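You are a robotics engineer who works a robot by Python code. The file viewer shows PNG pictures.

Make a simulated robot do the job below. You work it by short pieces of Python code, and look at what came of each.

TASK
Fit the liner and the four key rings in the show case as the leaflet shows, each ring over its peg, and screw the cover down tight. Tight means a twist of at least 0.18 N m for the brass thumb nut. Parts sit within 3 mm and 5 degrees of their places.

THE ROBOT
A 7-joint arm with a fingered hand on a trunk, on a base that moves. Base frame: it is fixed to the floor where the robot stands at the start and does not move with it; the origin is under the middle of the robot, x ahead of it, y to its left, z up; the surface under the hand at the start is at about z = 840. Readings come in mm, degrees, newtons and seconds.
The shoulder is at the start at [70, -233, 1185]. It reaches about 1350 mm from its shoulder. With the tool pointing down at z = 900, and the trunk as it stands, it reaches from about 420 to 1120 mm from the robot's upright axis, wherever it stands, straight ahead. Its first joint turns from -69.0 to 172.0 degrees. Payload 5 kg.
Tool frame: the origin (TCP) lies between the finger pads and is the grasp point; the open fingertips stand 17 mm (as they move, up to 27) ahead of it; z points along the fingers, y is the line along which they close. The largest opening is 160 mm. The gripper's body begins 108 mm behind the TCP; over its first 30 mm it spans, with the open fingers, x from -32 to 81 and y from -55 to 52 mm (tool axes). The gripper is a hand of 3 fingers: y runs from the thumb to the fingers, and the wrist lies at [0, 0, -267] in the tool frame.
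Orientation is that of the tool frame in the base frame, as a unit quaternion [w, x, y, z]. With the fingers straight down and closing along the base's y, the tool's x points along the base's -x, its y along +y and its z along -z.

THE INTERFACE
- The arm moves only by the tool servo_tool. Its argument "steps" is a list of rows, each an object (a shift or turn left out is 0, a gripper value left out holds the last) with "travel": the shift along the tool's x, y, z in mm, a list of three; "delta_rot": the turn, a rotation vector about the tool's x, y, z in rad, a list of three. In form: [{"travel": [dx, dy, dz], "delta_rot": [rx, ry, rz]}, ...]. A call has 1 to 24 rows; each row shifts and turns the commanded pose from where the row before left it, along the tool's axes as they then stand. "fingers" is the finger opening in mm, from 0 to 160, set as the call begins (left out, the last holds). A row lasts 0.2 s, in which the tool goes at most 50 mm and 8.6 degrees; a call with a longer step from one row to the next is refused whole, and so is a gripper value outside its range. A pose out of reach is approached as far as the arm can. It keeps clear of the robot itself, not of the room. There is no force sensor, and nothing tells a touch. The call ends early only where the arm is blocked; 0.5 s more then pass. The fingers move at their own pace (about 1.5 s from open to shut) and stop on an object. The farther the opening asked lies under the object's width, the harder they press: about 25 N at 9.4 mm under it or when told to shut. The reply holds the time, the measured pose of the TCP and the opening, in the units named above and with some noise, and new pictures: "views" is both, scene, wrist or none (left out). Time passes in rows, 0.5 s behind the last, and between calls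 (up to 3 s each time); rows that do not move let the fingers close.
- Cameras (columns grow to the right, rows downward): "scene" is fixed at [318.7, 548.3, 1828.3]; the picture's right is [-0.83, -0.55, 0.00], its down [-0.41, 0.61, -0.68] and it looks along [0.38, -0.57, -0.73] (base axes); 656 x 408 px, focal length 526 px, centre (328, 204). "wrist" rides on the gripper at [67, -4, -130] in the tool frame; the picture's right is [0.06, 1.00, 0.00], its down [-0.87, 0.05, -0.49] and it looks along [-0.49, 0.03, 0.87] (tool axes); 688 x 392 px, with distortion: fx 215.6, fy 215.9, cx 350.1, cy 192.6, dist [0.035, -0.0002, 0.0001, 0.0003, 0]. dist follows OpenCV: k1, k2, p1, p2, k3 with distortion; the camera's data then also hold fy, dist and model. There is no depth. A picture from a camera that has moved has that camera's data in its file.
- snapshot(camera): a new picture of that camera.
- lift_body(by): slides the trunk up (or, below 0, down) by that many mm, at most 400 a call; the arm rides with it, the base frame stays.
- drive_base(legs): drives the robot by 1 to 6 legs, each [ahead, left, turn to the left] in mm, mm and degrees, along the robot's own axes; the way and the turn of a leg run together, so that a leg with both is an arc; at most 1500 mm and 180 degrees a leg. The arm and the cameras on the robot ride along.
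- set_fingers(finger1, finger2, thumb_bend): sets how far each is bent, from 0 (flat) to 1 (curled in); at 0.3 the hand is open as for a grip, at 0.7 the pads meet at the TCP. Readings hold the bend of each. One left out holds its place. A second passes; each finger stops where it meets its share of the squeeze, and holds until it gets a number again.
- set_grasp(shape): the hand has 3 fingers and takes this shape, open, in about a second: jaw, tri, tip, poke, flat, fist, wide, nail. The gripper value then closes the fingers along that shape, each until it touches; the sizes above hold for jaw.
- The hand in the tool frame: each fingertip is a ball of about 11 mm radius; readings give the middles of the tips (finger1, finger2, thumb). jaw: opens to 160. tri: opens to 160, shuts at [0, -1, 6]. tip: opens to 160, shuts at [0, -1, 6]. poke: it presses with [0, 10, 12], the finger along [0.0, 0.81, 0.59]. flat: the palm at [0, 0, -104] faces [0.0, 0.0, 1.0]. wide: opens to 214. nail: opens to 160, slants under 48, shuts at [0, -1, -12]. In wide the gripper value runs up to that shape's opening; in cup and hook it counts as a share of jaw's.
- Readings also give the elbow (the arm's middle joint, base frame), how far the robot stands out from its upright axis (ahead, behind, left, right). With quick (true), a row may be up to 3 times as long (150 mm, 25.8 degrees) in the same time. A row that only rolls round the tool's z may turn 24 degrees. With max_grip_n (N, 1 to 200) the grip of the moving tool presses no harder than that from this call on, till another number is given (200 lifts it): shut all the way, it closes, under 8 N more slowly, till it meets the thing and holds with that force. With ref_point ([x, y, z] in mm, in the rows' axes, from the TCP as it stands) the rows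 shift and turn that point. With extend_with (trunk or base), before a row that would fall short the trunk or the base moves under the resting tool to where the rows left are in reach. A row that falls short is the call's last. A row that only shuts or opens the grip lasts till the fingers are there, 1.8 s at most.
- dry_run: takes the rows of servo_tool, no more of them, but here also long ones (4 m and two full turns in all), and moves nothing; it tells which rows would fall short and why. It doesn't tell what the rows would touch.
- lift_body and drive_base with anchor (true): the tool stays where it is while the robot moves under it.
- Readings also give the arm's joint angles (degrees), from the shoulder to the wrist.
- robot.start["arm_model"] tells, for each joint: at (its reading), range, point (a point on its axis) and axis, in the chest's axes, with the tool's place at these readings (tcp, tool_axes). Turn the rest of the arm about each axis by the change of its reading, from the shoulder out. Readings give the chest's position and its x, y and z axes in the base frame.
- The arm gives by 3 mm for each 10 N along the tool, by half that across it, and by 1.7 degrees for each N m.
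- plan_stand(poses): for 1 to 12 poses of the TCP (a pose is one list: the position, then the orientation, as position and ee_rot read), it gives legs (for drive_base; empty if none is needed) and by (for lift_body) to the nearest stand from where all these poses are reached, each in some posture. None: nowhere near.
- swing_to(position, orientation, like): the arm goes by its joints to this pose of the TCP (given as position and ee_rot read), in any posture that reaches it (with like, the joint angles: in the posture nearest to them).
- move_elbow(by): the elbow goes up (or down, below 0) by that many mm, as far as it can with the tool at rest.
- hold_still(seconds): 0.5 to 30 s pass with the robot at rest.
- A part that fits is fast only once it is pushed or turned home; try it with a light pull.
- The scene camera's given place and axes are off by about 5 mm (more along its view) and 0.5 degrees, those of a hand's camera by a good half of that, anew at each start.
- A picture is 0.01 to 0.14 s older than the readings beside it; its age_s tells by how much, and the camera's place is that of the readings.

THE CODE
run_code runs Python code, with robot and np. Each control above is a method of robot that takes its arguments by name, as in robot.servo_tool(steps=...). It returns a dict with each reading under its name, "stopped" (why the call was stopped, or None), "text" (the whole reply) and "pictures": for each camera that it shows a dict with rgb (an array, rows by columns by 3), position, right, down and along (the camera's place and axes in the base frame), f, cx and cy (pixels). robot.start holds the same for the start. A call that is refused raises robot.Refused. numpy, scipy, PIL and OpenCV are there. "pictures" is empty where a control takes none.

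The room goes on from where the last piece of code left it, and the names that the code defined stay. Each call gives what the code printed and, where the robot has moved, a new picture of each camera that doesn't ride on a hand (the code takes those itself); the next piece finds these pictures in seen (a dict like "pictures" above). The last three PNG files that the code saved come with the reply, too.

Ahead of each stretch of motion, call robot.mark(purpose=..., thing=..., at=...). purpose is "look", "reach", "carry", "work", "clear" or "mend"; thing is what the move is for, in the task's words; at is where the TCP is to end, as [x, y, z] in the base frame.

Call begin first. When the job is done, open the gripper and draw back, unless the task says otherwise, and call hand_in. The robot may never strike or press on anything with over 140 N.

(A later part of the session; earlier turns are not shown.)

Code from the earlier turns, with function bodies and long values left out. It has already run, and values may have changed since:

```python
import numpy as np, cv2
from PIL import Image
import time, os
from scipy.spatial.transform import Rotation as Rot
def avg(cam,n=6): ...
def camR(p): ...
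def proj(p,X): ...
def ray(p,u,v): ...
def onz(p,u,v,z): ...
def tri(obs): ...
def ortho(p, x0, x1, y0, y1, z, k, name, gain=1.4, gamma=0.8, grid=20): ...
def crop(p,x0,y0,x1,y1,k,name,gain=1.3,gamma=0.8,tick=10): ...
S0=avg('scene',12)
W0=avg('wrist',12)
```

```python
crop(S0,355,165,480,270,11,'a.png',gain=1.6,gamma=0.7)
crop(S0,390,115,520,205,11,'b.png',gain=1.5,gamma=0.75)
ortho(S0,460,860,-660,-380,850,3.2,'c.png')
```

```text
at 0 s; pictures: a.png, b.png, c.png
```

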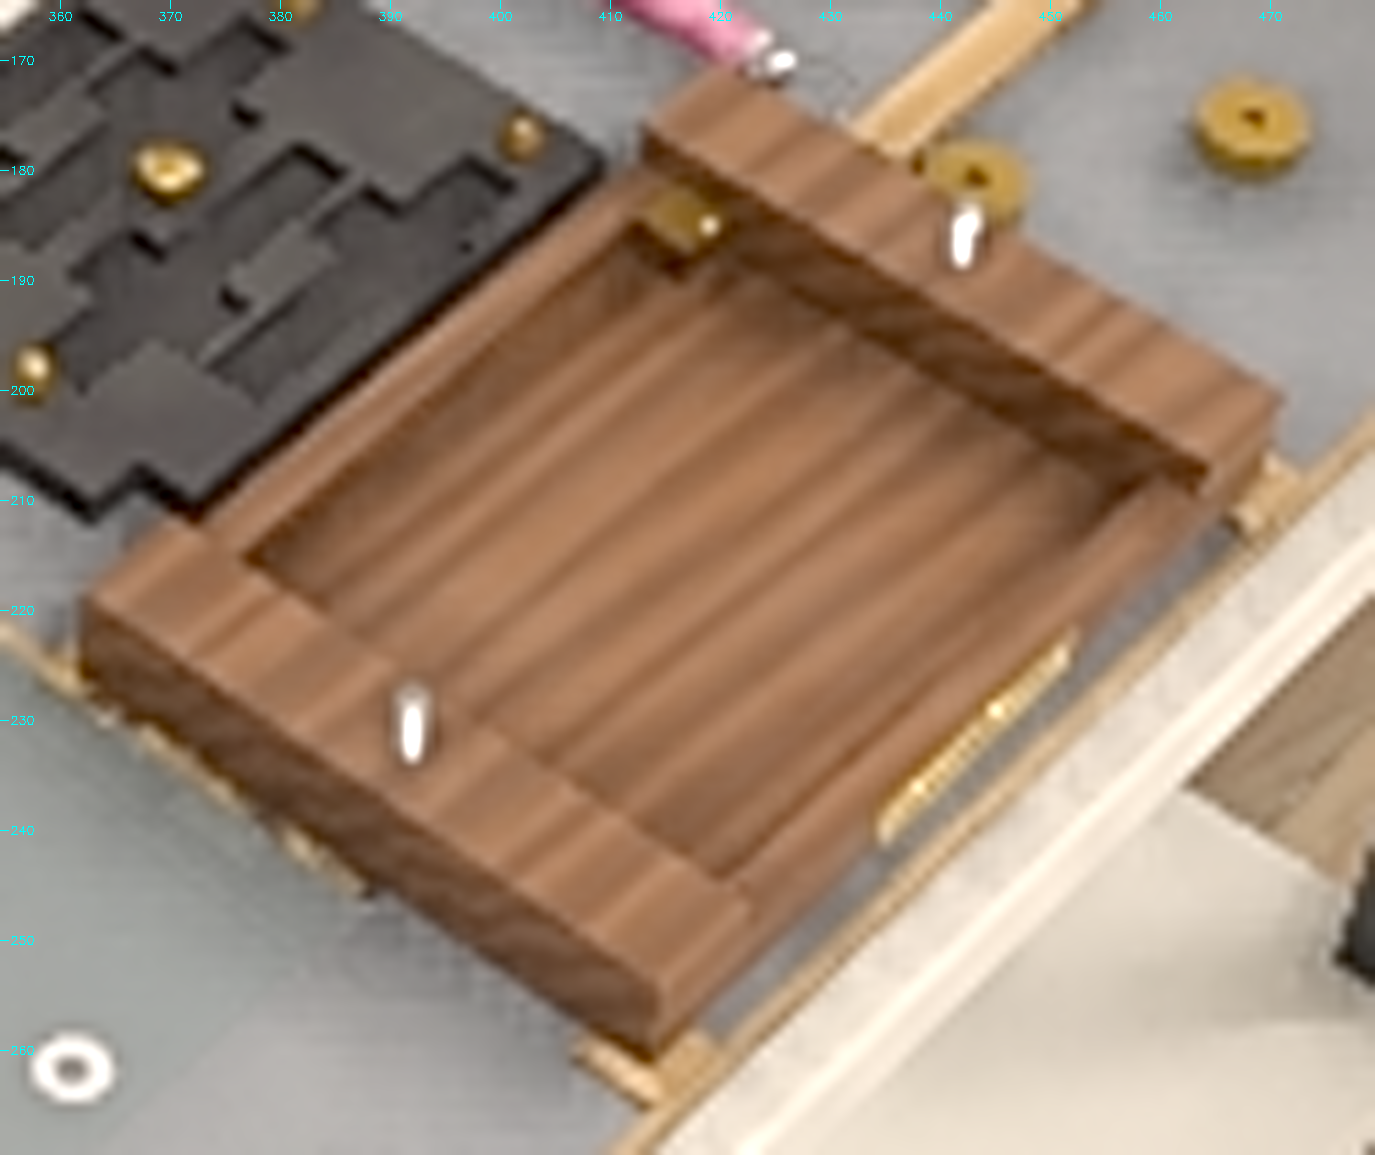

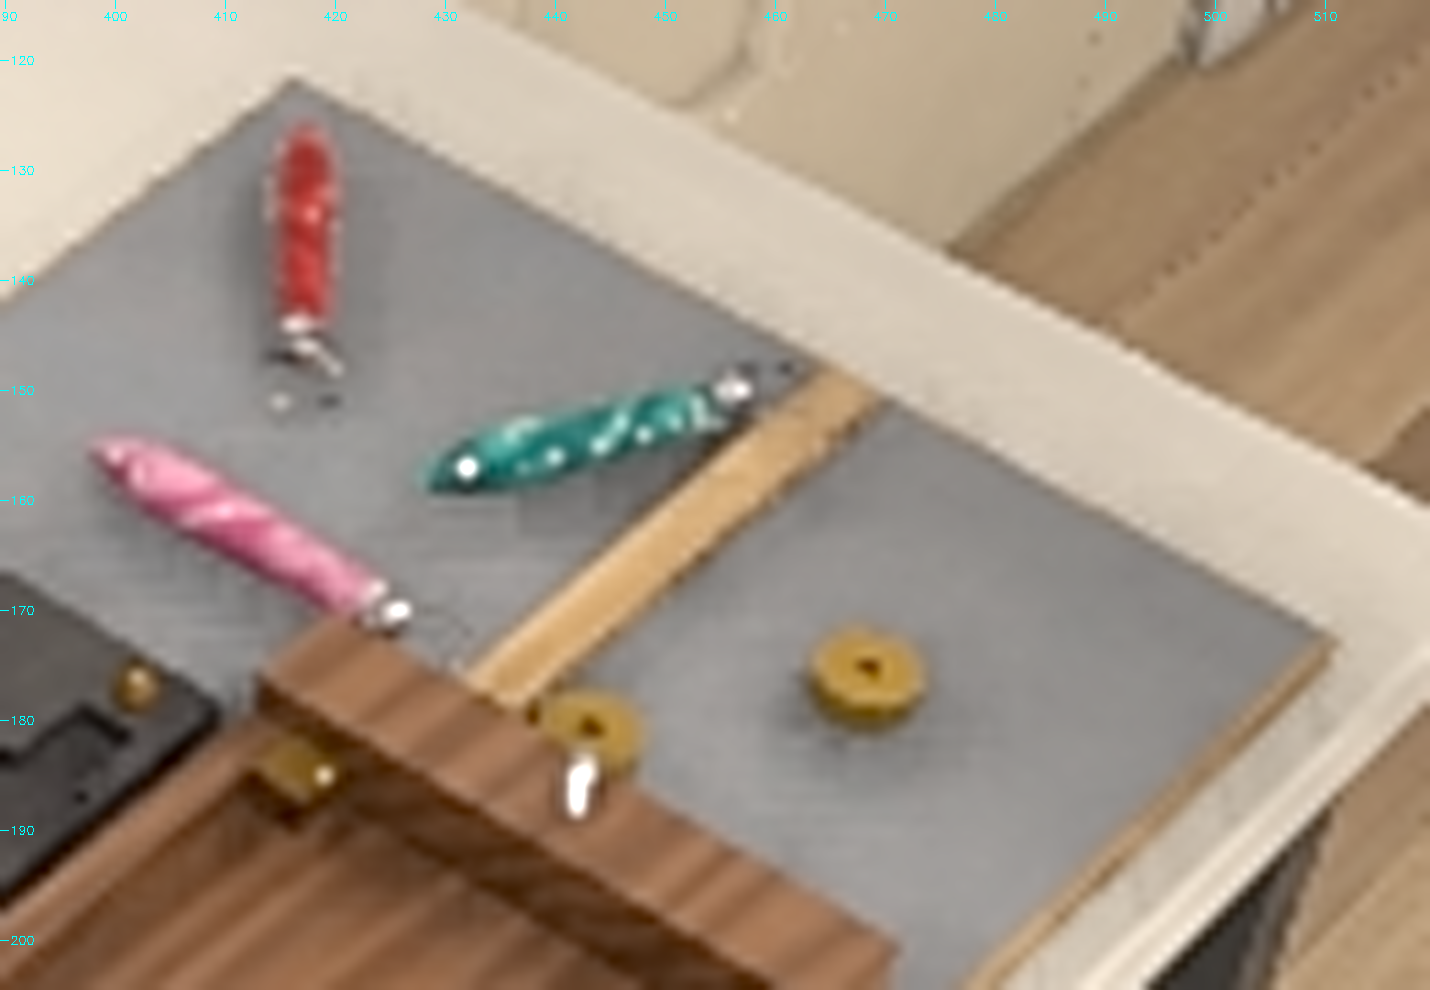

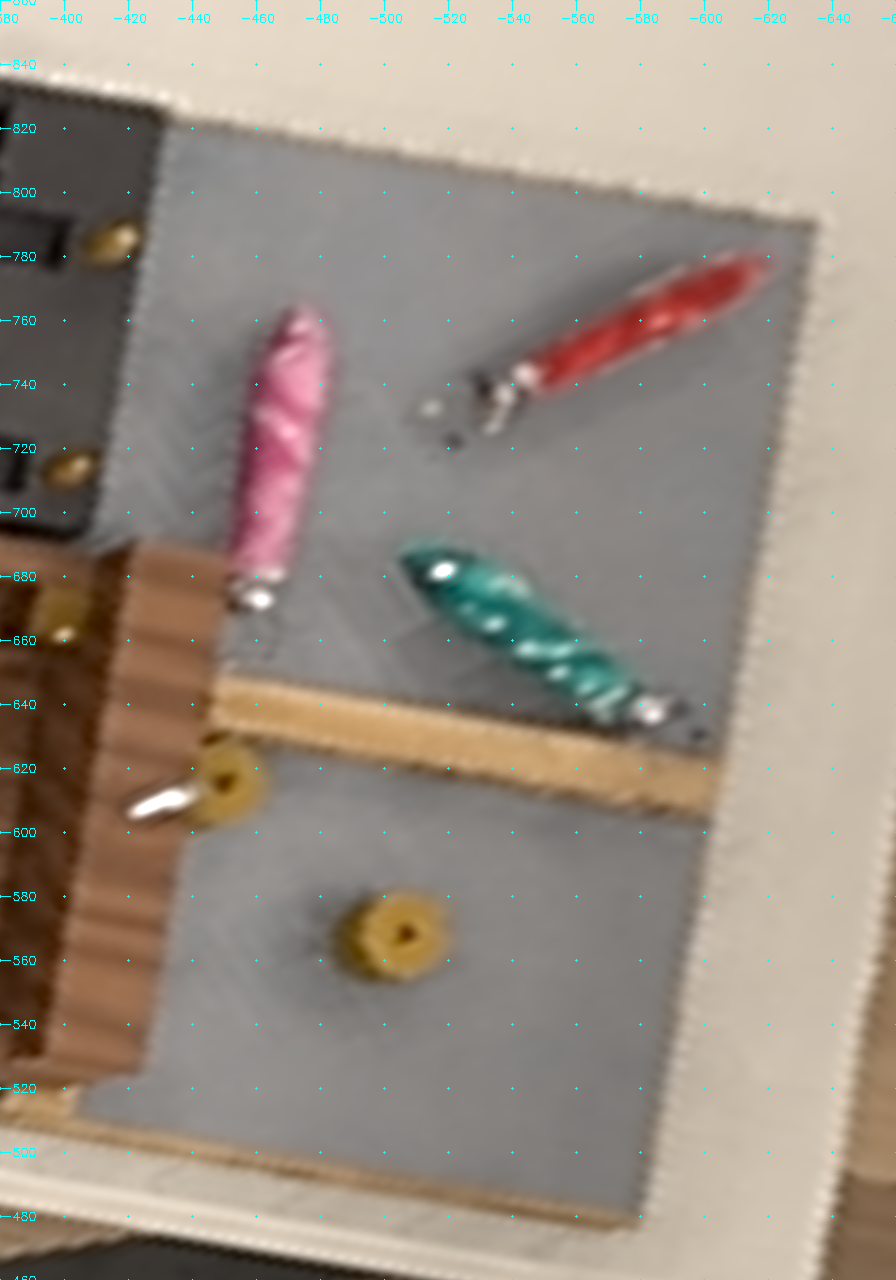

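```python
F={'cknob':((262.1,73.1),(329.6,233.7)),'hole':((261.9,131.5),(300.2,214.9)),'lknob':((130.1,71.5),(369.9,180.0)),
'pFL':((184.3,115.1),(336.9,185.0)),'pNL':((177.7,71.7),(357.6,198.4)),'pFR':((86.1,71.9),(381.5,164.1)),'pNR':((67.1,17.9),(402.0,177.0)),
'board':((316.1,153.9),(260.9,238.6)),'n1':((187.5,53.1),(362.8,210.1)),'n2':((173.9,37.1),(372.1,210.1)),'FL':((195.5,124.3),(329,187.2)),'FR':((89.1,98.5),(371.5,155.1)),'case':((201.5,37.5),(362.1,219.2))}
np.set_printoptions(precision=2,suppress=True,linewidth=160)
for k,(a,b) in F.items():
    print(k,*tri([(W0,*a),(S0,*b)]))
import inspect
print([m for m in dir(robot) if not m.startswith('_')])
```

```text
cknob [ 748.5  -103.66  888.41] [array([-0.37, -0.31]), array([-0.26,  0.1 ])]
hole [ 846.57 -122.57  875.73] [array([-0.23, -0.22]), array([-0.22,  0.03])]
lknob [ 764.58 -316.88  880.2 ] [array([-0.12, -0.02]), array([-0.03,  0.05])]
pFL [ 826.82 -256.24  877.72] [array([-0.36, -0.1 ]), array([-0.15,  0.13])]
pNL [ 758.15 -244.93  877.53] [array([-0.65, -0.22]), array([-0.23,  0.23])]
pFR [ 772.1  -390.9   874.44] [array([-0.54, -0.  ]), array([-0.07,  0.21])]
pNR [ 703.47 -378.44  874.11] [array([-0.09, -0.01]), array([-0.01,  0.03])]
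board [890.94 -22.7  857.04] [array([-0.13, -0.29]), array([-0.27, -0.07])]
n1 [ 730.79 -225.95  868.58] [array([-0.34, -0.14]), array([-0.13,  0.12])]
n2 [ 711.56 -239.16  868.72] [array([0.06, 0.03]), array([ 0.02, -0.02])]
FL [ 844.48 -247.17  868.07] [array([0.07, 0.02]), array([ 0.03, -0.03])]
FR [ 813.27 -408.82  873.15] [array([-0.28,  0.03]), array([-0.03,  0.12])]
case [ 709.51 -187.09  885.76] [array([0.42, 0.21]), array([ 0.16, -0.14])]
['Refused', 'start']
at 0 s; pictures: none, as the robot has not moved
```

```python
R0=np.diag([-1.,1,-1])
def Rpsi(psi): return Rot.from_euler('z',psi,degrees=True).as_matrix()@R0
def q2R(q): return Rot.from_quat([q[1],q[2],q[3],q[0]]).as_matrix()
def R2psi(R): return np.degrees(np.arctan2(-R[0,1],R[1,1]))
CMD={'p':np.array([800.,43.6,1166.]),'psi':0.0}
LAST=[robot.start]
def mkrows(poses,p=None,psi=None):
    p=CMD['p'].copy() if p is None else np.array(p,float); psi=CMD['psi'] if psi is None else psi
    rows=[]
    for q in poses:
        q=np.asarray(q,float)
        rows.append({'travel':[float(x) for x in Rpsi(psi).T@(q[:3]-p)],'delta_rot':[0.,0.,float(-np.radians(q[3]-psi))]})
        p=q[:3];psi=q[3]
    return rows
def path(wps,vmax=45,wmax=8.4,n=None,blend=0.35,ease=0.25,start=None):
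    # smooth path through waypoints (x,y,z,psi), corners rounded, eased at both ends
    P=[np.r_[CMD['p'],CMD['psi']] if start is None else np.array(start,float)]+[np.array(w,float) for w in wps]
    pts=[P[0]]
    for i in range(1,len(P)-1):
        a=P[i]+(P[i-1]-P[i])*blend; b=P[i]+(P[i+1]-P[i])*blend
        pts+=list(np.linspace(pts[-1],a,30)[1:])
        pts+=[(1-t)**2*a+2*t*(1-t)*P[i]+t*t*b for t in np.linspace(0,1,30)[1:]]
    pts+=list(np.linspace(pts[-1],P[-1],30)[1:]); pts=np.array(pts)
    d=np.diff(pts,axis=0); c=np.maximum(np.linalg.norm(d[:,:3],axis=1)/vmax,np.abs(d[:,3])/wmax)+1e-9
    s=np.r_[0,np.cumsum(c)]; L=s[-1]
    m=max(1,int(np.ceil(L)))
    while True:
        w=np.ones(m)
        if m>=3 and ease: w[0]=w[-1]=0.5
        if w.sum()>=L and (n is None or m>=n): break
        m+=1
    ss=np.cumsum(w)/w.sum()*L
    return np.stack([np.interp(ss,s,pts[:,j]) for j in range(4)],1)
def show(r):
    R=q2R(r['ee_rot'])
    print('t',r['t'],'pos',r['position'],'psi %.2f'%R2psi(R),'tilt',np.degrees(R[:2,2]),'cmd',CMD['p'],round(CMD['psi'],2),'w',r['width'],'stop',r['stopped'])
    print('   tips',r['fingertips'],'q',r['joint angles'])
def run(poses,fingers=None,**kw):
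    poses=np.array(poses,float).reshape(-1,4); r=None
    for i in range(0,len(poses),24):
        ch=poses[i:i+24]; a=dict(kw)
        if fingers is not None and i==0: a['fingers']=float(fingers)
        r=robot.servo_tool(steps=mkrows(ch),**a)
        CMD['p']=ch[-1,:3].copy(); CMD['psi']=float(ch[-1,3]); LAST.append(r)
        if r['stopped']:
            print('STOPPED',r['text']); break
    show(r); return r
def here(): return np.r_[CMD['p'],CMD['psi']]
def dry(wps):
    ps=[];prev=here()
    for w in wps:
        w=np.array(w,float); k=int(np.ceil(abs(w[3]-prev[3])/100+1e-6)); ps+=list(np.linspace(prev,w,k+1)[1:]); prev=w
    r=robot.dry_run(steps=mkrows(ps)); print(r['text']); return r
r=dry([(745,-170,1070,-60),(762,-317,980,-100),(762,-317,885,-100),(762,-317,950,-100),(610,-290,950,80),(610,-290,890,80)])
r=dry([(600,-45,950,82),(600,-45,870,82),(600,-45,950,82),(660,-280,950,-100),(660,-280,890,-100)])
r=dry([(750,-560,950,-64),(750,-560,870,-64),(750,-560,950,-64),(630,-300,950,80),(660,-540,950,58),(660,-540,870,58),(660,-540,950,58),(590,-280,950,-100),(590,-280,890,-100)])
print(r.keys())
```

```text
every row is in reach
fingertips at the last pose, as now bent (base frame): [[517.0, -287.0, 884.0], [522.0, -258.0, 884.0], [699.0, -304.0, 886.0]]
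every row is in reach
fingertips at the last pose, as now bent (base frame): [[750.0, -279.0, 884.0], [744.0, -309.0, 884.0], [568.0, -262.0, 886.0]]
would fall short: row 11 (row 11: joint 5, 7 at its end (1 is at the shoulder); short by 54.0 mm and 1.0 degrees; the last pose is in reach with the trunk moved by 50.0 mm; with extend_with the robot looks for a place from which the rows are in reach)
fingertips at the last pose, as now bent (base frame): [[680.0, -279.0, 884.0], [674.0, -309.0, 884.0], [498.0, -262.0, 886.0]]
dict_keys(['stopped', 'text', 'would fall short', 'fingertips at the last pose, as now bent (base frame)', 'pictures'])
at 0 s; pictures: scene
```

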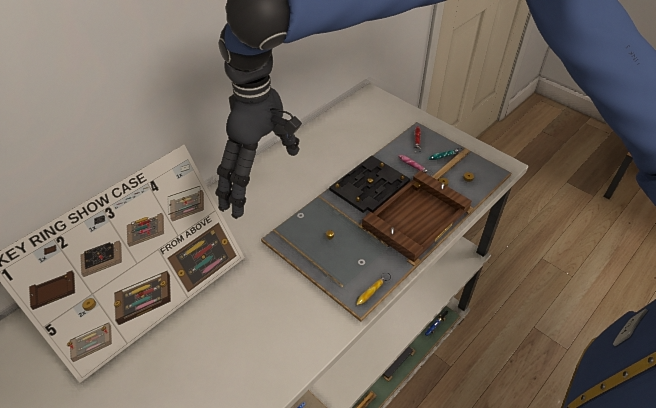

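```python
V={'W0':W0}
def look(name,n=5):
    p=avg('wrist',n); p['cmd']=here(); p['read']=LAST[-1]; V[name]=p
    R=Rpsi(CMD['psi']); print(name,'cam in cmd tool frame',R.T@(p['position']-CMD['p']),'along',R.T@p['along'],'right',R.T@p['right'])
    return p
robot.mark(purpose='reach',thing='liner',at=[762,-317,885])
r=run(path([(730,-170,1050,-60)]),fingers=110)
W1=look('W1')
crop(W1,0,0,688,392,2,'a.png',tick=50)
print(r['text'])
```

```text
t 3.0 pos [731.5, -166.8, 1051.8] psi -60.00 tilt [ 0.2  -0.11] cmd [ 730. -170. 1050.] -60.0 w 107.2 stop None
   tips [[14.8, 64.2, 6.0], [-14.7, 64.8, 6.6], [0.1, -67.5, 5.1]] q [130.8, 31.4, -120.7, 107.5, -72.8, 29.6, 131.4]
W1 cam in cmd tool frame [  67.48   -1.68 -132.1 ] along [-0.49  0.03  0.87] right [ 0.06  1.   -0.  ]
t: 3.0
position: [731.5, -166.8, 1051.8]
ee_rot: [0.002, 0.5, 0.866, 0.0]
width: 107.2
shape: jaw
bend: [0.43, 0.43, 0.44]
fingertips: [[14.8, 64.2, 6.0], [-14.7, 64.8, 6.6], [0.1, -67.5, 5.1]]
joint angles: [130.8, 31.4, -120.7, 107.5, -72.8, 29.6, 131.4]
elbow: [458.3, -498.4, 1496.0]
joints allow a turn about the tool's z of: [40.0, -310.0]
trunk travel left (down, up): [-575.0, 365.0]
robot x, y, heading: [-0.4, 4.0, -0.2]
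stands out: [824.0, 280.0, 280.0, 598.0]
chest position: [5.2, -4.1, 1185.8]
chest axes: [[1.0, -0.0001, -0.0043], [0.0001, 1.0, 0.0034], [0.0043, -0.0034, 1.0]]
at 3 s; pictures: scene, a.png
```

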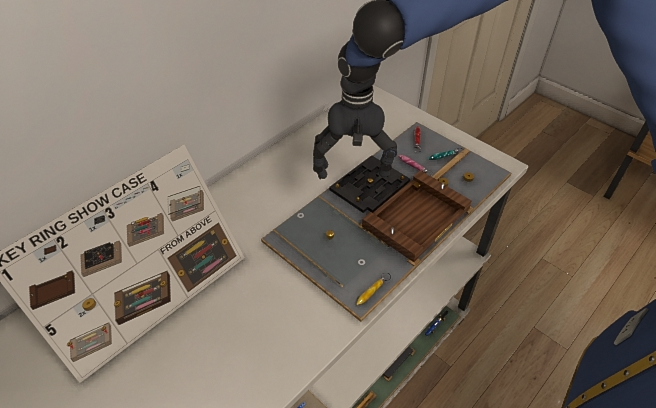

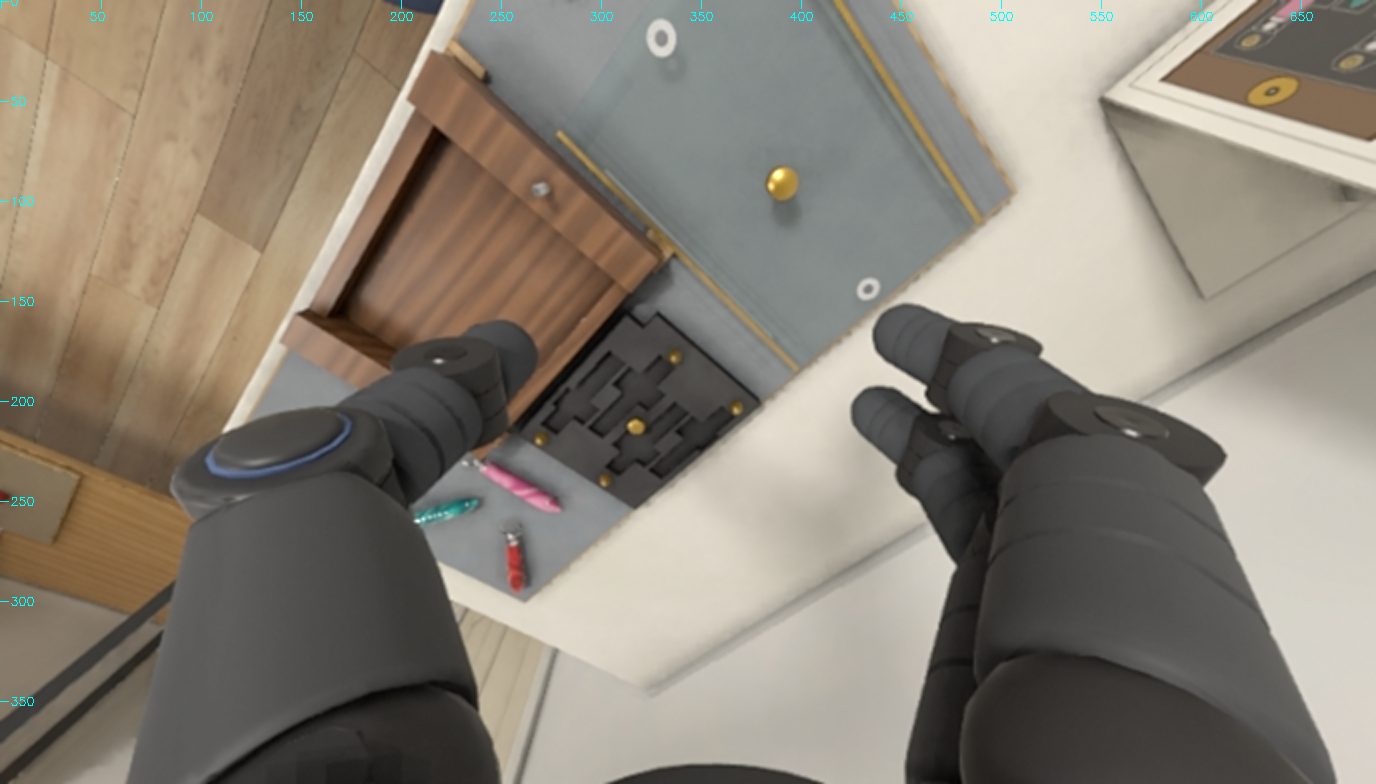

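```python
dry([(762,-317,960,-90),(762,-317,885,-90)])
r=run(path([(762,-317,965,-90)]),fingers=50)
W2=look('W2')
crop(W2,0,0,688,392,2,'a.png',tick=50)
print(r['text'])
```

```text
every row is in reach
fingertips at the last pose, as now bent (base frame): [[825.0, -300.0, 880.0], [825.0, -330.0, 880.0], [693.0, -315.0, 881.0]]
t 4.5 pos [762.2, -314.2, 967.4] psi -89.68 tilt [-0.16  0.16] cmd [ 762. -317.  965.] -90.0 w 48.5 stop None
   tips [[15.0, 32.2, 6.2], [-14.6, 31.6, 5.8], [0.5, -36.5, 4.2]] q [126.2, 41.8, -126.8, 104.2, -73.1, 22.5, 147.0]
W2 cam in cmd tool frame [  67.3   -3.5 -131.8] along [-0.49  0.03  0.87] right [0.06 1.   0.  ]
t: 4.5
position: [762.2, -314.2, 967.4]
ee_rot: [-0.002, 0.705, 0.709, 0.0]
width: 48.5
shape: jaw
bend: [0.59, 0.59, 0.57]
fingertips: [[15.0, 32.2, 6.2], [-14.6, 31.6, 5.8], [0.5, -36.5, 4.2]]
joint angles: [126.2, 41.8, -126.8, 104.2, -73.1, 22.5, 147.0]
elbow: [436.8, -583.9, 1425.3]
joints allow a turn about the tool's z of: [20.0, -320.0]
trunk travel left (down, up): [-575.0, 365.0]
robot x, y, heading: [-0.4, 4.0, -0.2]
stands out: [841.0, 280.0, 280.0, 692.0]
chest position: [4.8, -5.4, 1183.3]
chest axes: [[1.0, 0.0002, -0.0044], [-0.0001, 1.0, 0.0045], [0.0044, -0.0045, 1.0]]
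at 4 s; pictures: scene, a.png
```

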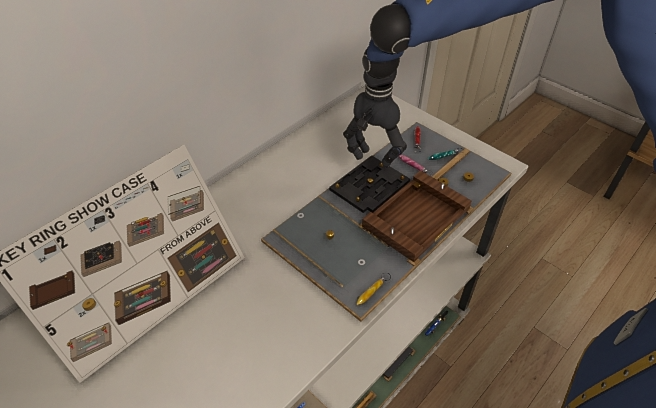

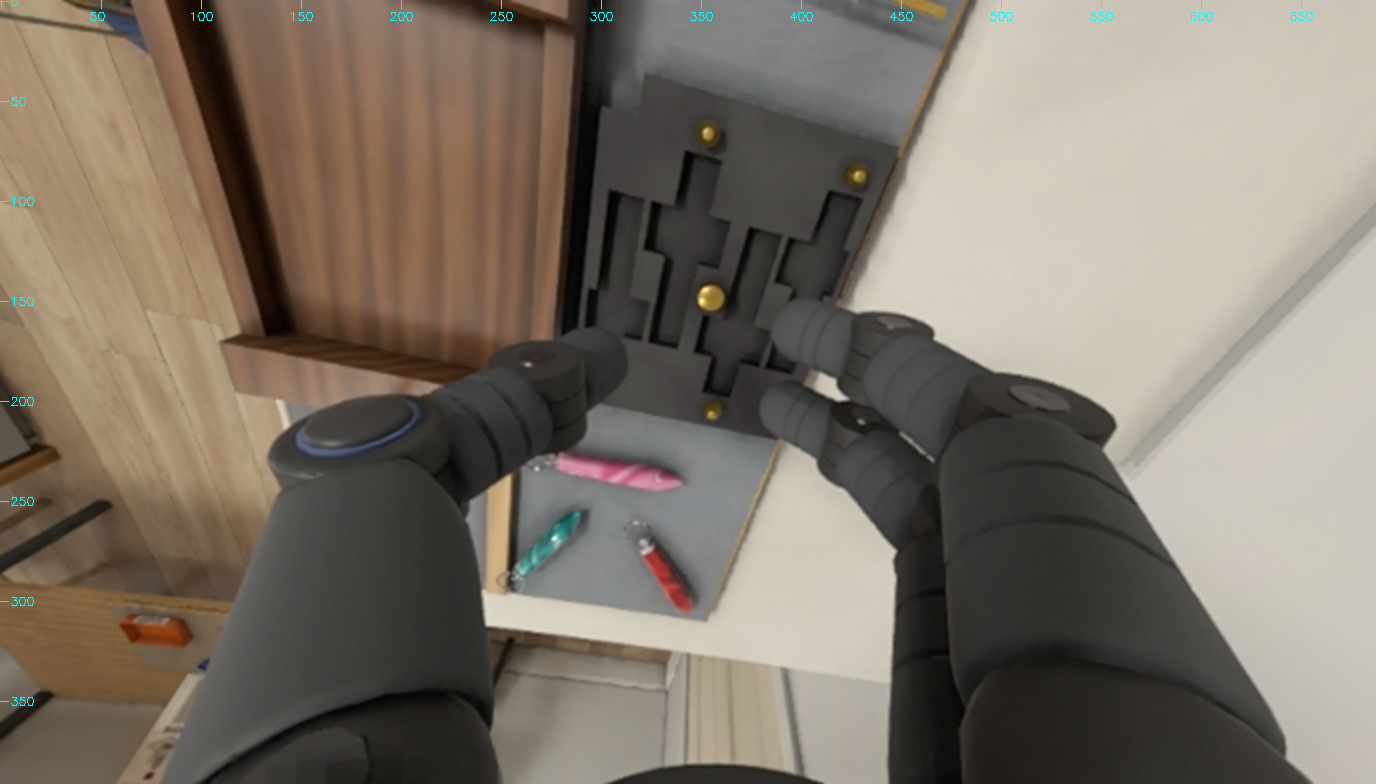

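```python
crop(W2,275,25,465,230,7,'a.png',gain=2.0,gamma=0.7)
crop(W2,70,0,300,215,6,'b.png',gain=1.6,gamma=0.7)
crop(W1,130,10,400,270,5,'c.png',gain=1.6,gamma=0.7)
```

```text
at 4 s; pictures: a.png, b.png, c.png
```

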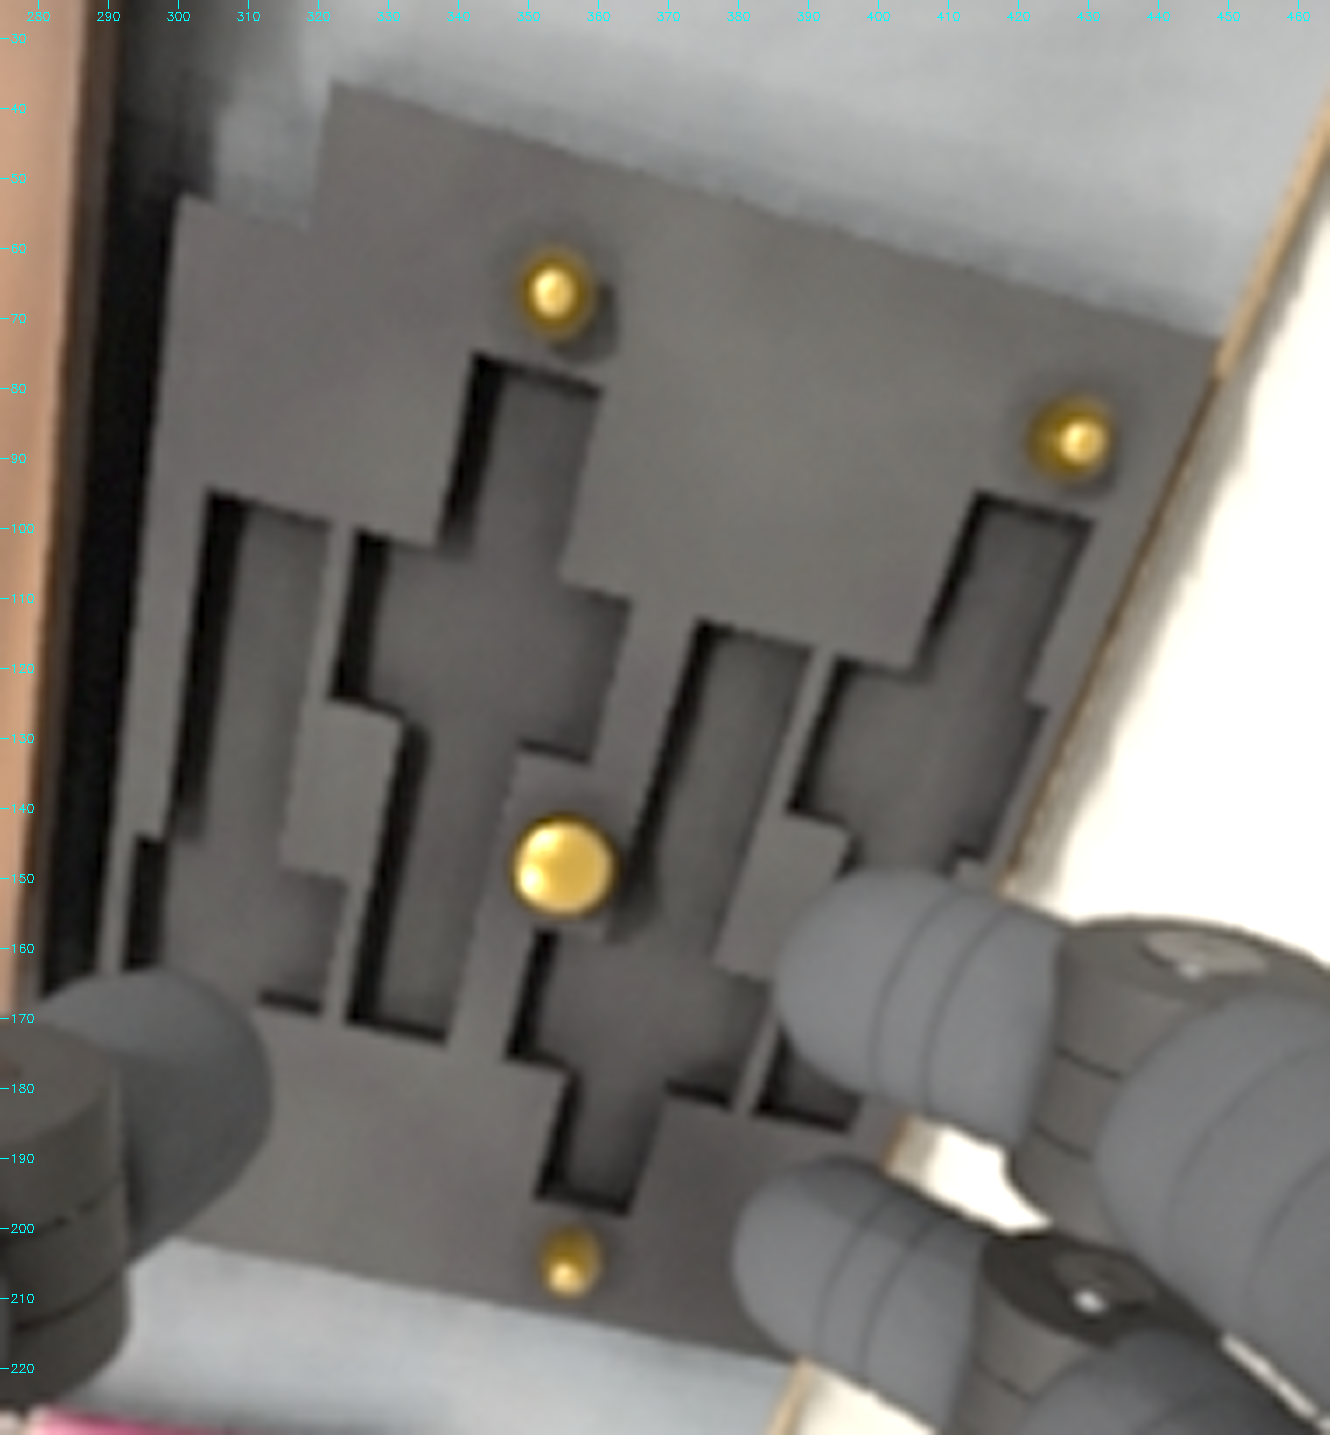

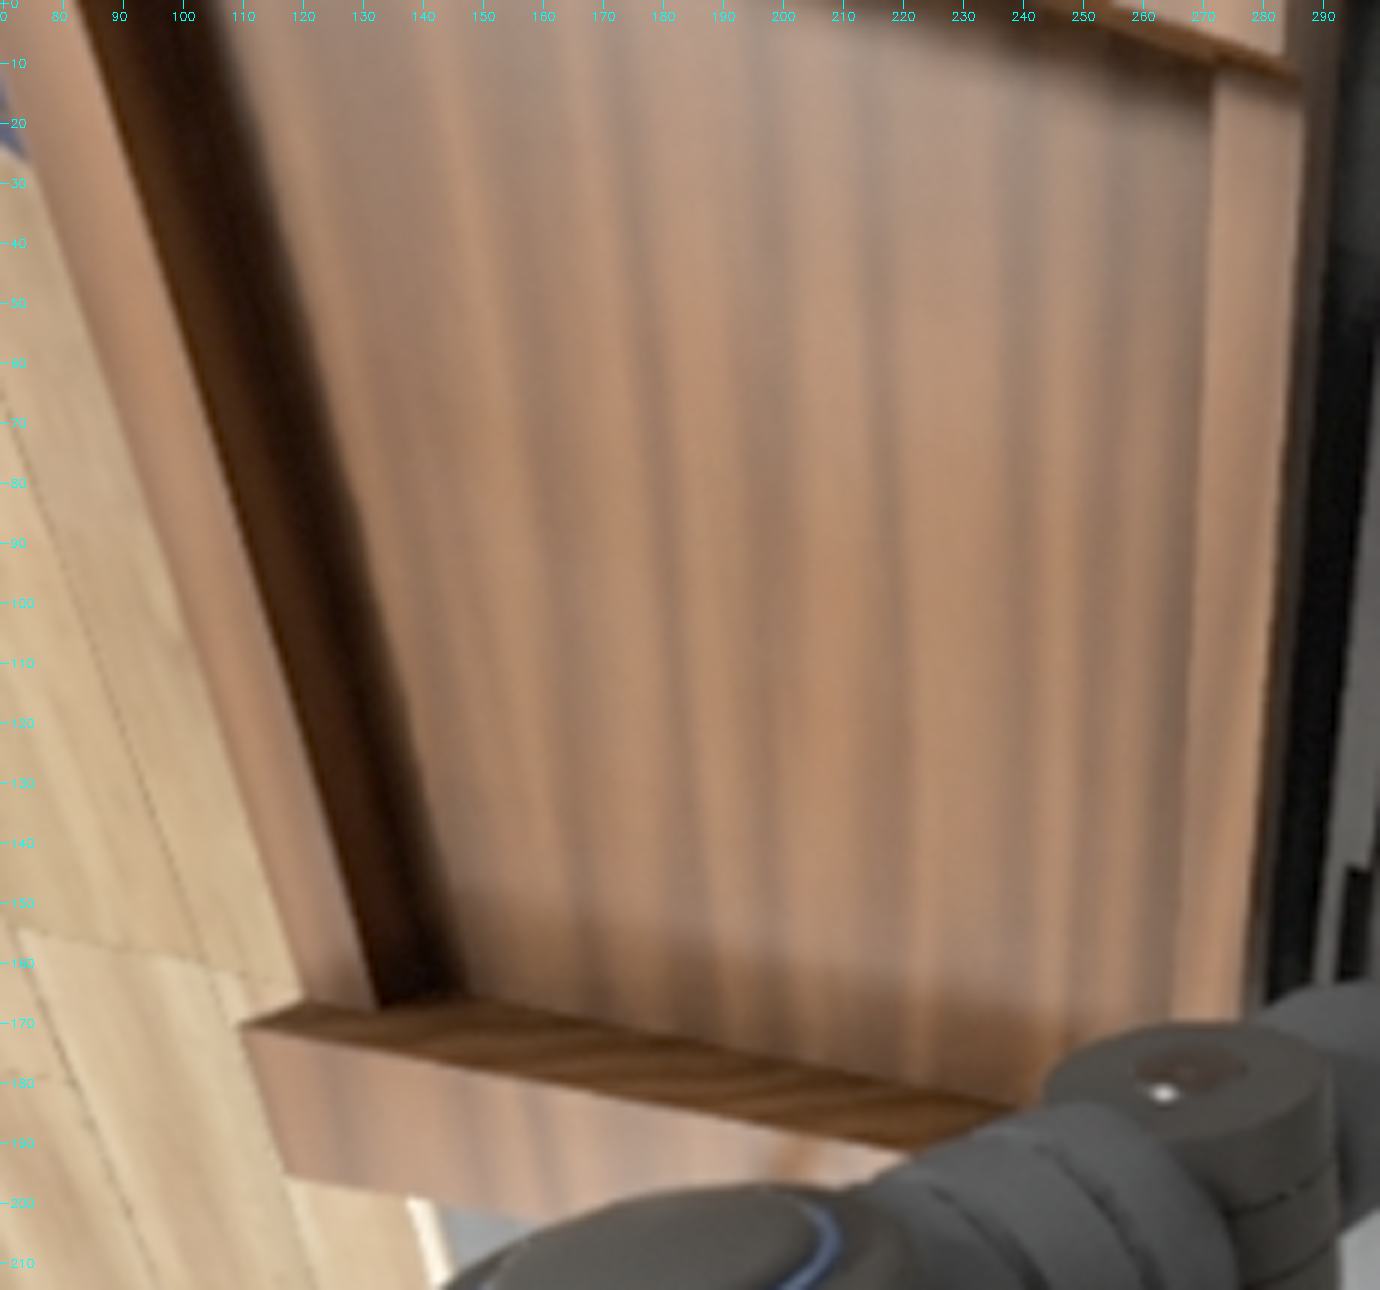

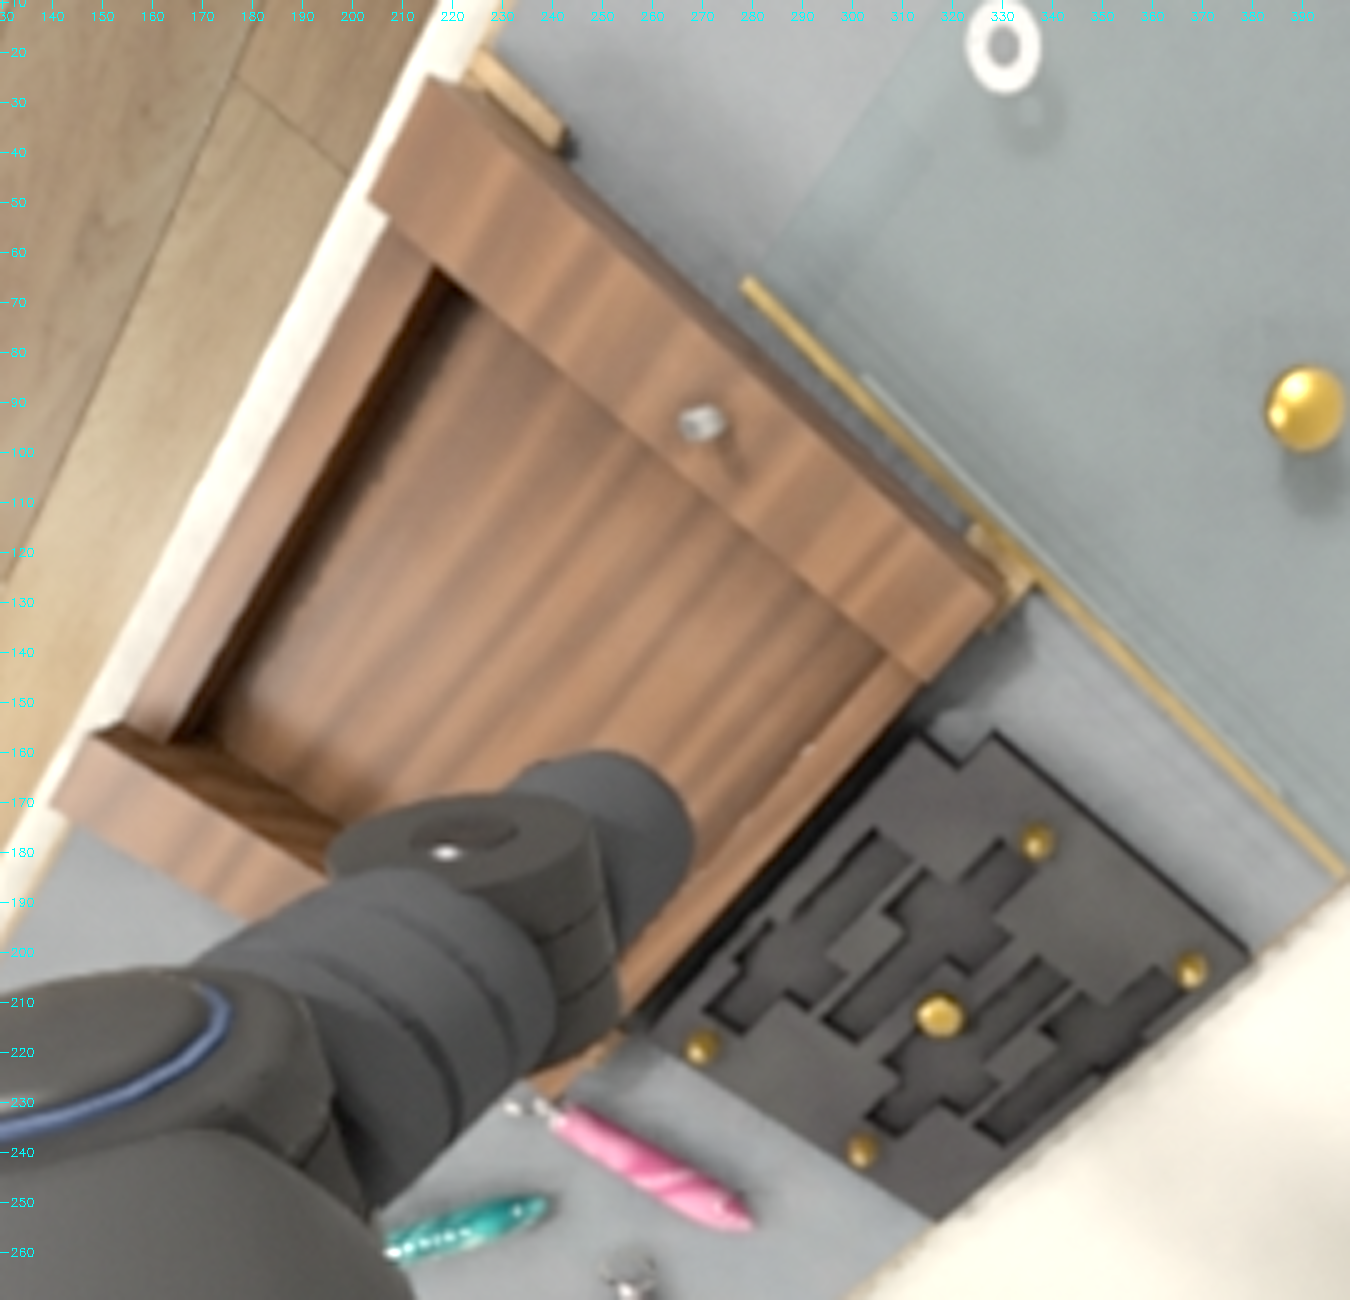

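```python
from scipy.optimize import least_squares
V['S0']=S0
def cp(x0,y0,k): return lambda c,r:(x0+c/k-.5,y0+r/k-.5)
OBS=[]  # (view, point name, u, v, sigma)
def add(view,conv,d,sig=0.4):
    for k,(c,r) in d.items(): OBS.append((view,k,*conv(c,r),sig))
idn=lambda c,r:(c,r)
nm={'cknob':'cknob','hole':'holeF','lknob':'lknob','pFL':'pFL','pNL':'pNL','pFR':'pFR','pNR':'pNR','board':'board','n1':'L_n1','n2':'L_n2','FL':'L_FL','FR':'L_FR','case':'C_-o+o_b'}
for k,(a,b) in F.items():
    sg=0.8 if k[0]=='p' or 'knob' in k or k=='FR' else 0.4
    add('W0',idn,{nm[k]:a},sg); add('S0',idn,{nm[k]:b},sg)
add('S0',idn,{'holeN':(361.1,261.6)},0.25)
add('W2',cp(275,25,7),{'L_n1':(332,81),'L_ni':(310,230),'L_n2':(180,194),'L_FL':(1222,340),'L_FR':(795,1362)})
add('W2',cp(275,25,7),{'lknob':(564,866),'pNL':(554,292),'pFL':(1073,440),'pFR':(568,1264)},0.8)
add('W2',cp(70,0,6),{'C_+i-o_b':(238,1026),'C_+o-o_b':(283,1176),'C_+i-o_r':(305,1000),'C_+i-i_r':(378,1010),'C_-i+o_b':(1285,55),'C_-i+o_r':(1303,85),'C_-i+i_r':(1214,68)},0.5)
add('W1',cp(130,10,5),{'C_-o-o_b':(428,75),'C_-i-o_b':(367,200),'C_-o+o_b':(995,602),'C_-i+o_b':(925,684),'C_+i-o_b':(91,733),'C_+o-o_b':(48,805),'C_+i-i_r':(168,742),'C_+i-o_r':(127,722),
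 'L_n1':(995,731),'L_ni':(958,768),'L_n2':(920,735),'L_FL':(1250,959),'L_FR':(935,1221),'L_NR':(645,1040),'holeN':(1003,46)})
add('W1',cp(130,10,5),{'lknob':(940,1016),'pNL':(1037,842),'pFL':(1190,970),'pFR':(862,1150),'pNR':(702,1048),'cknob':(1305,409),'C_-s00_s':(698,425)},0.8)
add('W1',cp(0,0,2),{'holeF':(868,289),'board':(1015,190)},0.5)
add('S0',cp(355,165,11),{'C_-i+o_b':(178,515),'C_-o-o_b':(660,990),'C_-i-o_b':(752,908),'C_+i+o_b':(640,128),'C_+o+o_b':(728,65),'C_+i-o_b':(1210,468),'C_+o-o_b':(1284,398),'C_+i-i_r':(1143,482)})
add('S0',cp(355,165,11),{'C_-s00_b':(412,755),'C_+s00_b':(962,262),'C_-s00_s':(413,692),'C_+s00_s':(968,205)},0.7)
add('S0',cp(322,150,14),{'L_NR':(1232,412),'L_ni':(640,800)})
PAR={'Cx':620,'Cy':-295,'Cth':-10,'CLo':117,'CLi':85,'CLs':102,'CWo':80,'CWi':68,'Czb':890,'Czr':880,'Czs':905,
     'Lx':762,'Ly':-317,'Lth':170,'LL':83,'LW':66,'Lna':17,'Lnb':17,'Lz':868}
PRI={}
def frame(x,y,th):
    t=np.radians(th); v=np.array([np.cos(t),np.sin(t),0]); u=np.array([np.sin(t),-np.cos(t),0]); return np.array([x,y,0.]),u,v
def pt(name,P):
    if name.startswith('C_'):
        o,u,v=frame(P['Cx'],P['Cy'],P['Cth']); sa=1 if name[2]=='+' else -1
        a=sa*P['CL'+name[3]]; b=0 if name[4]=='0' else (1 if name[4]=='+' else -1)*P['CW'+name[5]]
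        return o+a*u+b*v+[0,0,P['Cz'+name[7]]]
    if name.startswith('L_'):
        o,u,v=frame(P['Lx'],P['Ly'],P['Lth']); L,W,na,nb=P['LL'],P['LW'],P['Lna'],P['Lnb']
        a,b={'n1':(L,W-nb),'ni':(L-na,W-nb),'n2':(L-na,W),'FL':(L,-W),'FR':(-L,-W),'NR':(-L,W)}[name[2:]]
        return o+a*u+b*v+[0,0,P['Lz']]
    return np.array([P[name+'.x'],P[name+'.y'],P[name+'.z']])
def cam(view,P=None):
    P=PAR if P is None else P
    p=V[view]; q={k:p[k] for k in p if k not in('rs',)}; R=camR(p); pos=p['position'].copy()
    g=lambda pre:np.array([P.get(pre+str(i),0.) for i in range(6)])
    d=g('scene') if view[0]=='S' else g('mount')+g(view+'_')
    pos=pos+d[:3]@R; R=Rot.from_rotvec(np.radians(d[3:])).as_matrix()@R
    q['position']=pos; q['right'],q['down'],q['along']=R; return q
EXTRA=[]
def solve(verbose=True):
    for i in range(6):
        for pre,s in(('scene',(5,.5)),('mount',(3,.3))): PAR.setdefault(pre+str(i),0.); PRI[pre+str(i)]=(0,s[i>2])
    views=sorted({o[0] for o in OBS})
    for v in views:
        if v[0]!='S':
            for i in range(6): PAR.setdefault(v+'_'+str(i),0.); PRI.setdefault(v+'_'+str(i),(0,(.4,.08)[i>2]))
    for n in {o[1] for o in OBS}:
        if n[:2] not in('C_','L_') and n+'.x' not in PAR:
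            X,_=tri([(V[o[0]],o[2],o[3]) for o in OBS if o[1]==n]); PAR[n+'.x'],PAR[n+'.y'],PAR[n+'.z']=X
    keys=list(PAR)
    def res(x):
        P=dict(zip(keys,x)); out=[]; pts={n:pt(n,P) for n in {o[1] for o in OBS}}
        for v in views:
            oo=[o for o in OBS if o[0]==v]
            out+=list(((proj(cam(v,P),np.array([pts[o[1]] for o in oo]))-np.array([o[2:4] for o in oo]))/np.array([o[4] for o in oo])[:,None]).ravel())
        out+=[(P[k]-m)/s for k,(m,s) in PRI.items()]
        for f in EXTRA: out+=list(np.ravel(f(P)))
        return np.array(out)
    s=least_squares(res,[PAR[k] for k in keys],loss='soft_l1',f_scale=1.5); PAR.update(zip(keys,s.x))
    global SD
    SD=dict(zip(keys,np.sqrt(np.diag(np.linalg.pinv(s.jac.T@s.jac)))))
    if verbose:
        print('cost',s.cost,len(s.fun))
        for o in OBS:
            e=proj(cam(o[0]),pt(o[1],PAR))-o[2:4]
            if np.abs(e).max()>2*o[4]: print('  big',o[:2],e)
def rep(pre):
    print('  '.join('%s=%.2f(%.1f)'%(k,PAR[k],SD[k]) for k in PAR if k.startswith(pre)))
solve()
for pre in('C','L','scene','mount','lknob','cknob','p','hole','board'): rep(pre)
```

```text
cost 43.172597369830626 192
  big ('S0', 'C_-o+o_b') [ 0.03 -0.89]
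  big ('W2', 'L_FL') [-0.95 -0.04]
  big ('W2', 'C_-i+o_b') [-0.92  1.12]
  big ('W2', 'C_-i+i_r') [ 0.38 -1.99]
  big ('W1', 'C_+i-o_r') [-0.36 -0.98]
  big ('W1', 'L_n1') [-0.36  0.92]
  big ('W1', 'L_NR') [ 0.09 -0.88]
  big ('S0', 'C_+i-i_r') [ 1.11 -0.09]
Cx=613.80(1.1)  Cy=-286.06(1.1)  Cth=-9.75(0.2)  CLo=114.59(0.6)  CLi=84.44(0.4)  CLs=100.81(0.9)  CWo=78.06(0.3)  CWi=66.83(0.4)  Czb=889.77(3.3)  Czr=877.53(3.3)  Czs=906.24(3.7)
Lx=765.82(1.4)  Ly=-318.25(1.3)  Lth=170.12(0.3)  LL=84.35(0.5)  LW=66.17(0.4)  Lna=15.85(0.4)  Lnb=16.21(0.3)  Lz=868.80(3.4)
scene0=-1.52(3.9)  scene1=-3.05(4.1)  scene2=-1.14(3.9)  scene3=0.12(0.2)  scene4=-0.04(0.2)  scene5=0.26(0.2)
mount0=-1.50(1.3)  mount1=-0.37(1.8)  mount2=1.05(2.6)  mount3=-0.05(0.2)  mount4=-0.18(0.2)  mount5=0.17(0.2)
lknob.x=766.19(1.5)  lknob.y=-318.32(1.9)  lknob.z=879.03(4.2)
cknob.x=749.61(1.3)  cknob.y=-105.07(1.3)  cknob.z=886.94(4.2)
pNR.x=704.96(1.6)  pNR.y=-380.58(4.9)  pNR.z=872.49(5.9)  pFR.x=773.19(1.8)  pFR.y=-390.60(3.4)  pFR.z=874.01(5.1)  pFL.x=828.42(1.6)  pFL.y=-258.71(1.5)  pFL.z=874.30(3.8)  pNL.x=759.50(1.3)  pNL.y=-246.55(1.3)  pNL.z=875.40(3.7)
holeN.x=651.04(0.9)  holeN.y=-86.15(0.9)  holeN.z=874.13(3.4)  holeF.x=847.94(1.5)  holeF.y=-124.01(1.5)  holeF.z=873.25(3.9)
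board.x=890.28(1.7)  board.y=-22.33(1.5)  board.z=857.04(3.8)
at 4 s; pictures: none, as the robot has not moved
```

```python
CAMT=dict(position=np.array([67.,-4,-130]))
def toolcam(p):
    R=q2R(p['read']['ee_rot']); return R.T@(p['position']-p['read']['position']), camR(p)@R
W0['read']=robot.start
for n in('W0','W1','W2'): print(n,*toolcam(V[n]))
def nomcam(P=None):
    P=PAR if P is None else P
    R=np.mean([toolcam(V[n])[1] for n in V if n[0]=='W'],0); u,_,vt=np.linalg.svd(R); R=u@vt
    d=np.array([P.get('mount'+str(i),0.) for i in range(6)])
    q={k:W0[k] for k in('f','fy','cx','cy','dist')}
    q['position']=np.array([67.,-4,-130])+d[:3]@R; q['right'],q['down'],q['along']=Rot.from_rotvec(np.radians(d[3:])).as_matrix()@R
    return q
def ballcirc(c,X,r,n=60):
    d=np.array(X,float)-c['position']; D=np.linalg.norm(d); d/=D
    a=np.cross(d,[0,1,0]);a/=np.linalg.norm(a);b=np.cross(d,a); t=np.linspace(0,2*np.pi,n)[:,None]
    rr=r*np.sqrt(1-(r/D)**2)
    return proj(c,c['position']+d*(D-r*r/D)+rr*(a*np.cos(t)+b*np.sin(t)))
def draw(im,uv,x0,y0,k,col=(0,255,0),closed=False):
    q=((np.array(uv)-[x0,y0]+.5)*k-.5)
    cv2.polylines(im,[np.round(q*16).astype(np.int32)],closed,col,1,cv2.LINE_AA,4)
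ims=[]
for n in('W0','W1','W2'):
    im=crop(V[n],170,135,530,240,4,None,gain=1.8,gamma=.7,tick=20)
    for t in V[n]['read']['fingertips']: draw(im,ballcirc(nomcam({}),t,11),170,135,4)
    ims.append(im)
Image.fromarray(np.vstack(ims)).save('a.png')
```

```text
W0 [  66.66   -4.   -128.17] [[ 0.06  1.   -0.  ]
 [-0.87  0.05 -0.49]
 [-0.49  0.03  0.87]]
W1 [  65.01   -4.32 -130.53] [[ 0.06  1.   -0.  ]
 [-0.87  0.05 -0.49]
 [-0.49  0.03  0.87]]
W2 [  64.89   -3.7  -129.21] [[ 0.06  1.   -0.  ]
 [-0.87  0.05 -0.49]
 [-0.49  0.03  0.87]]
at 4 s; pictures: a.png
```

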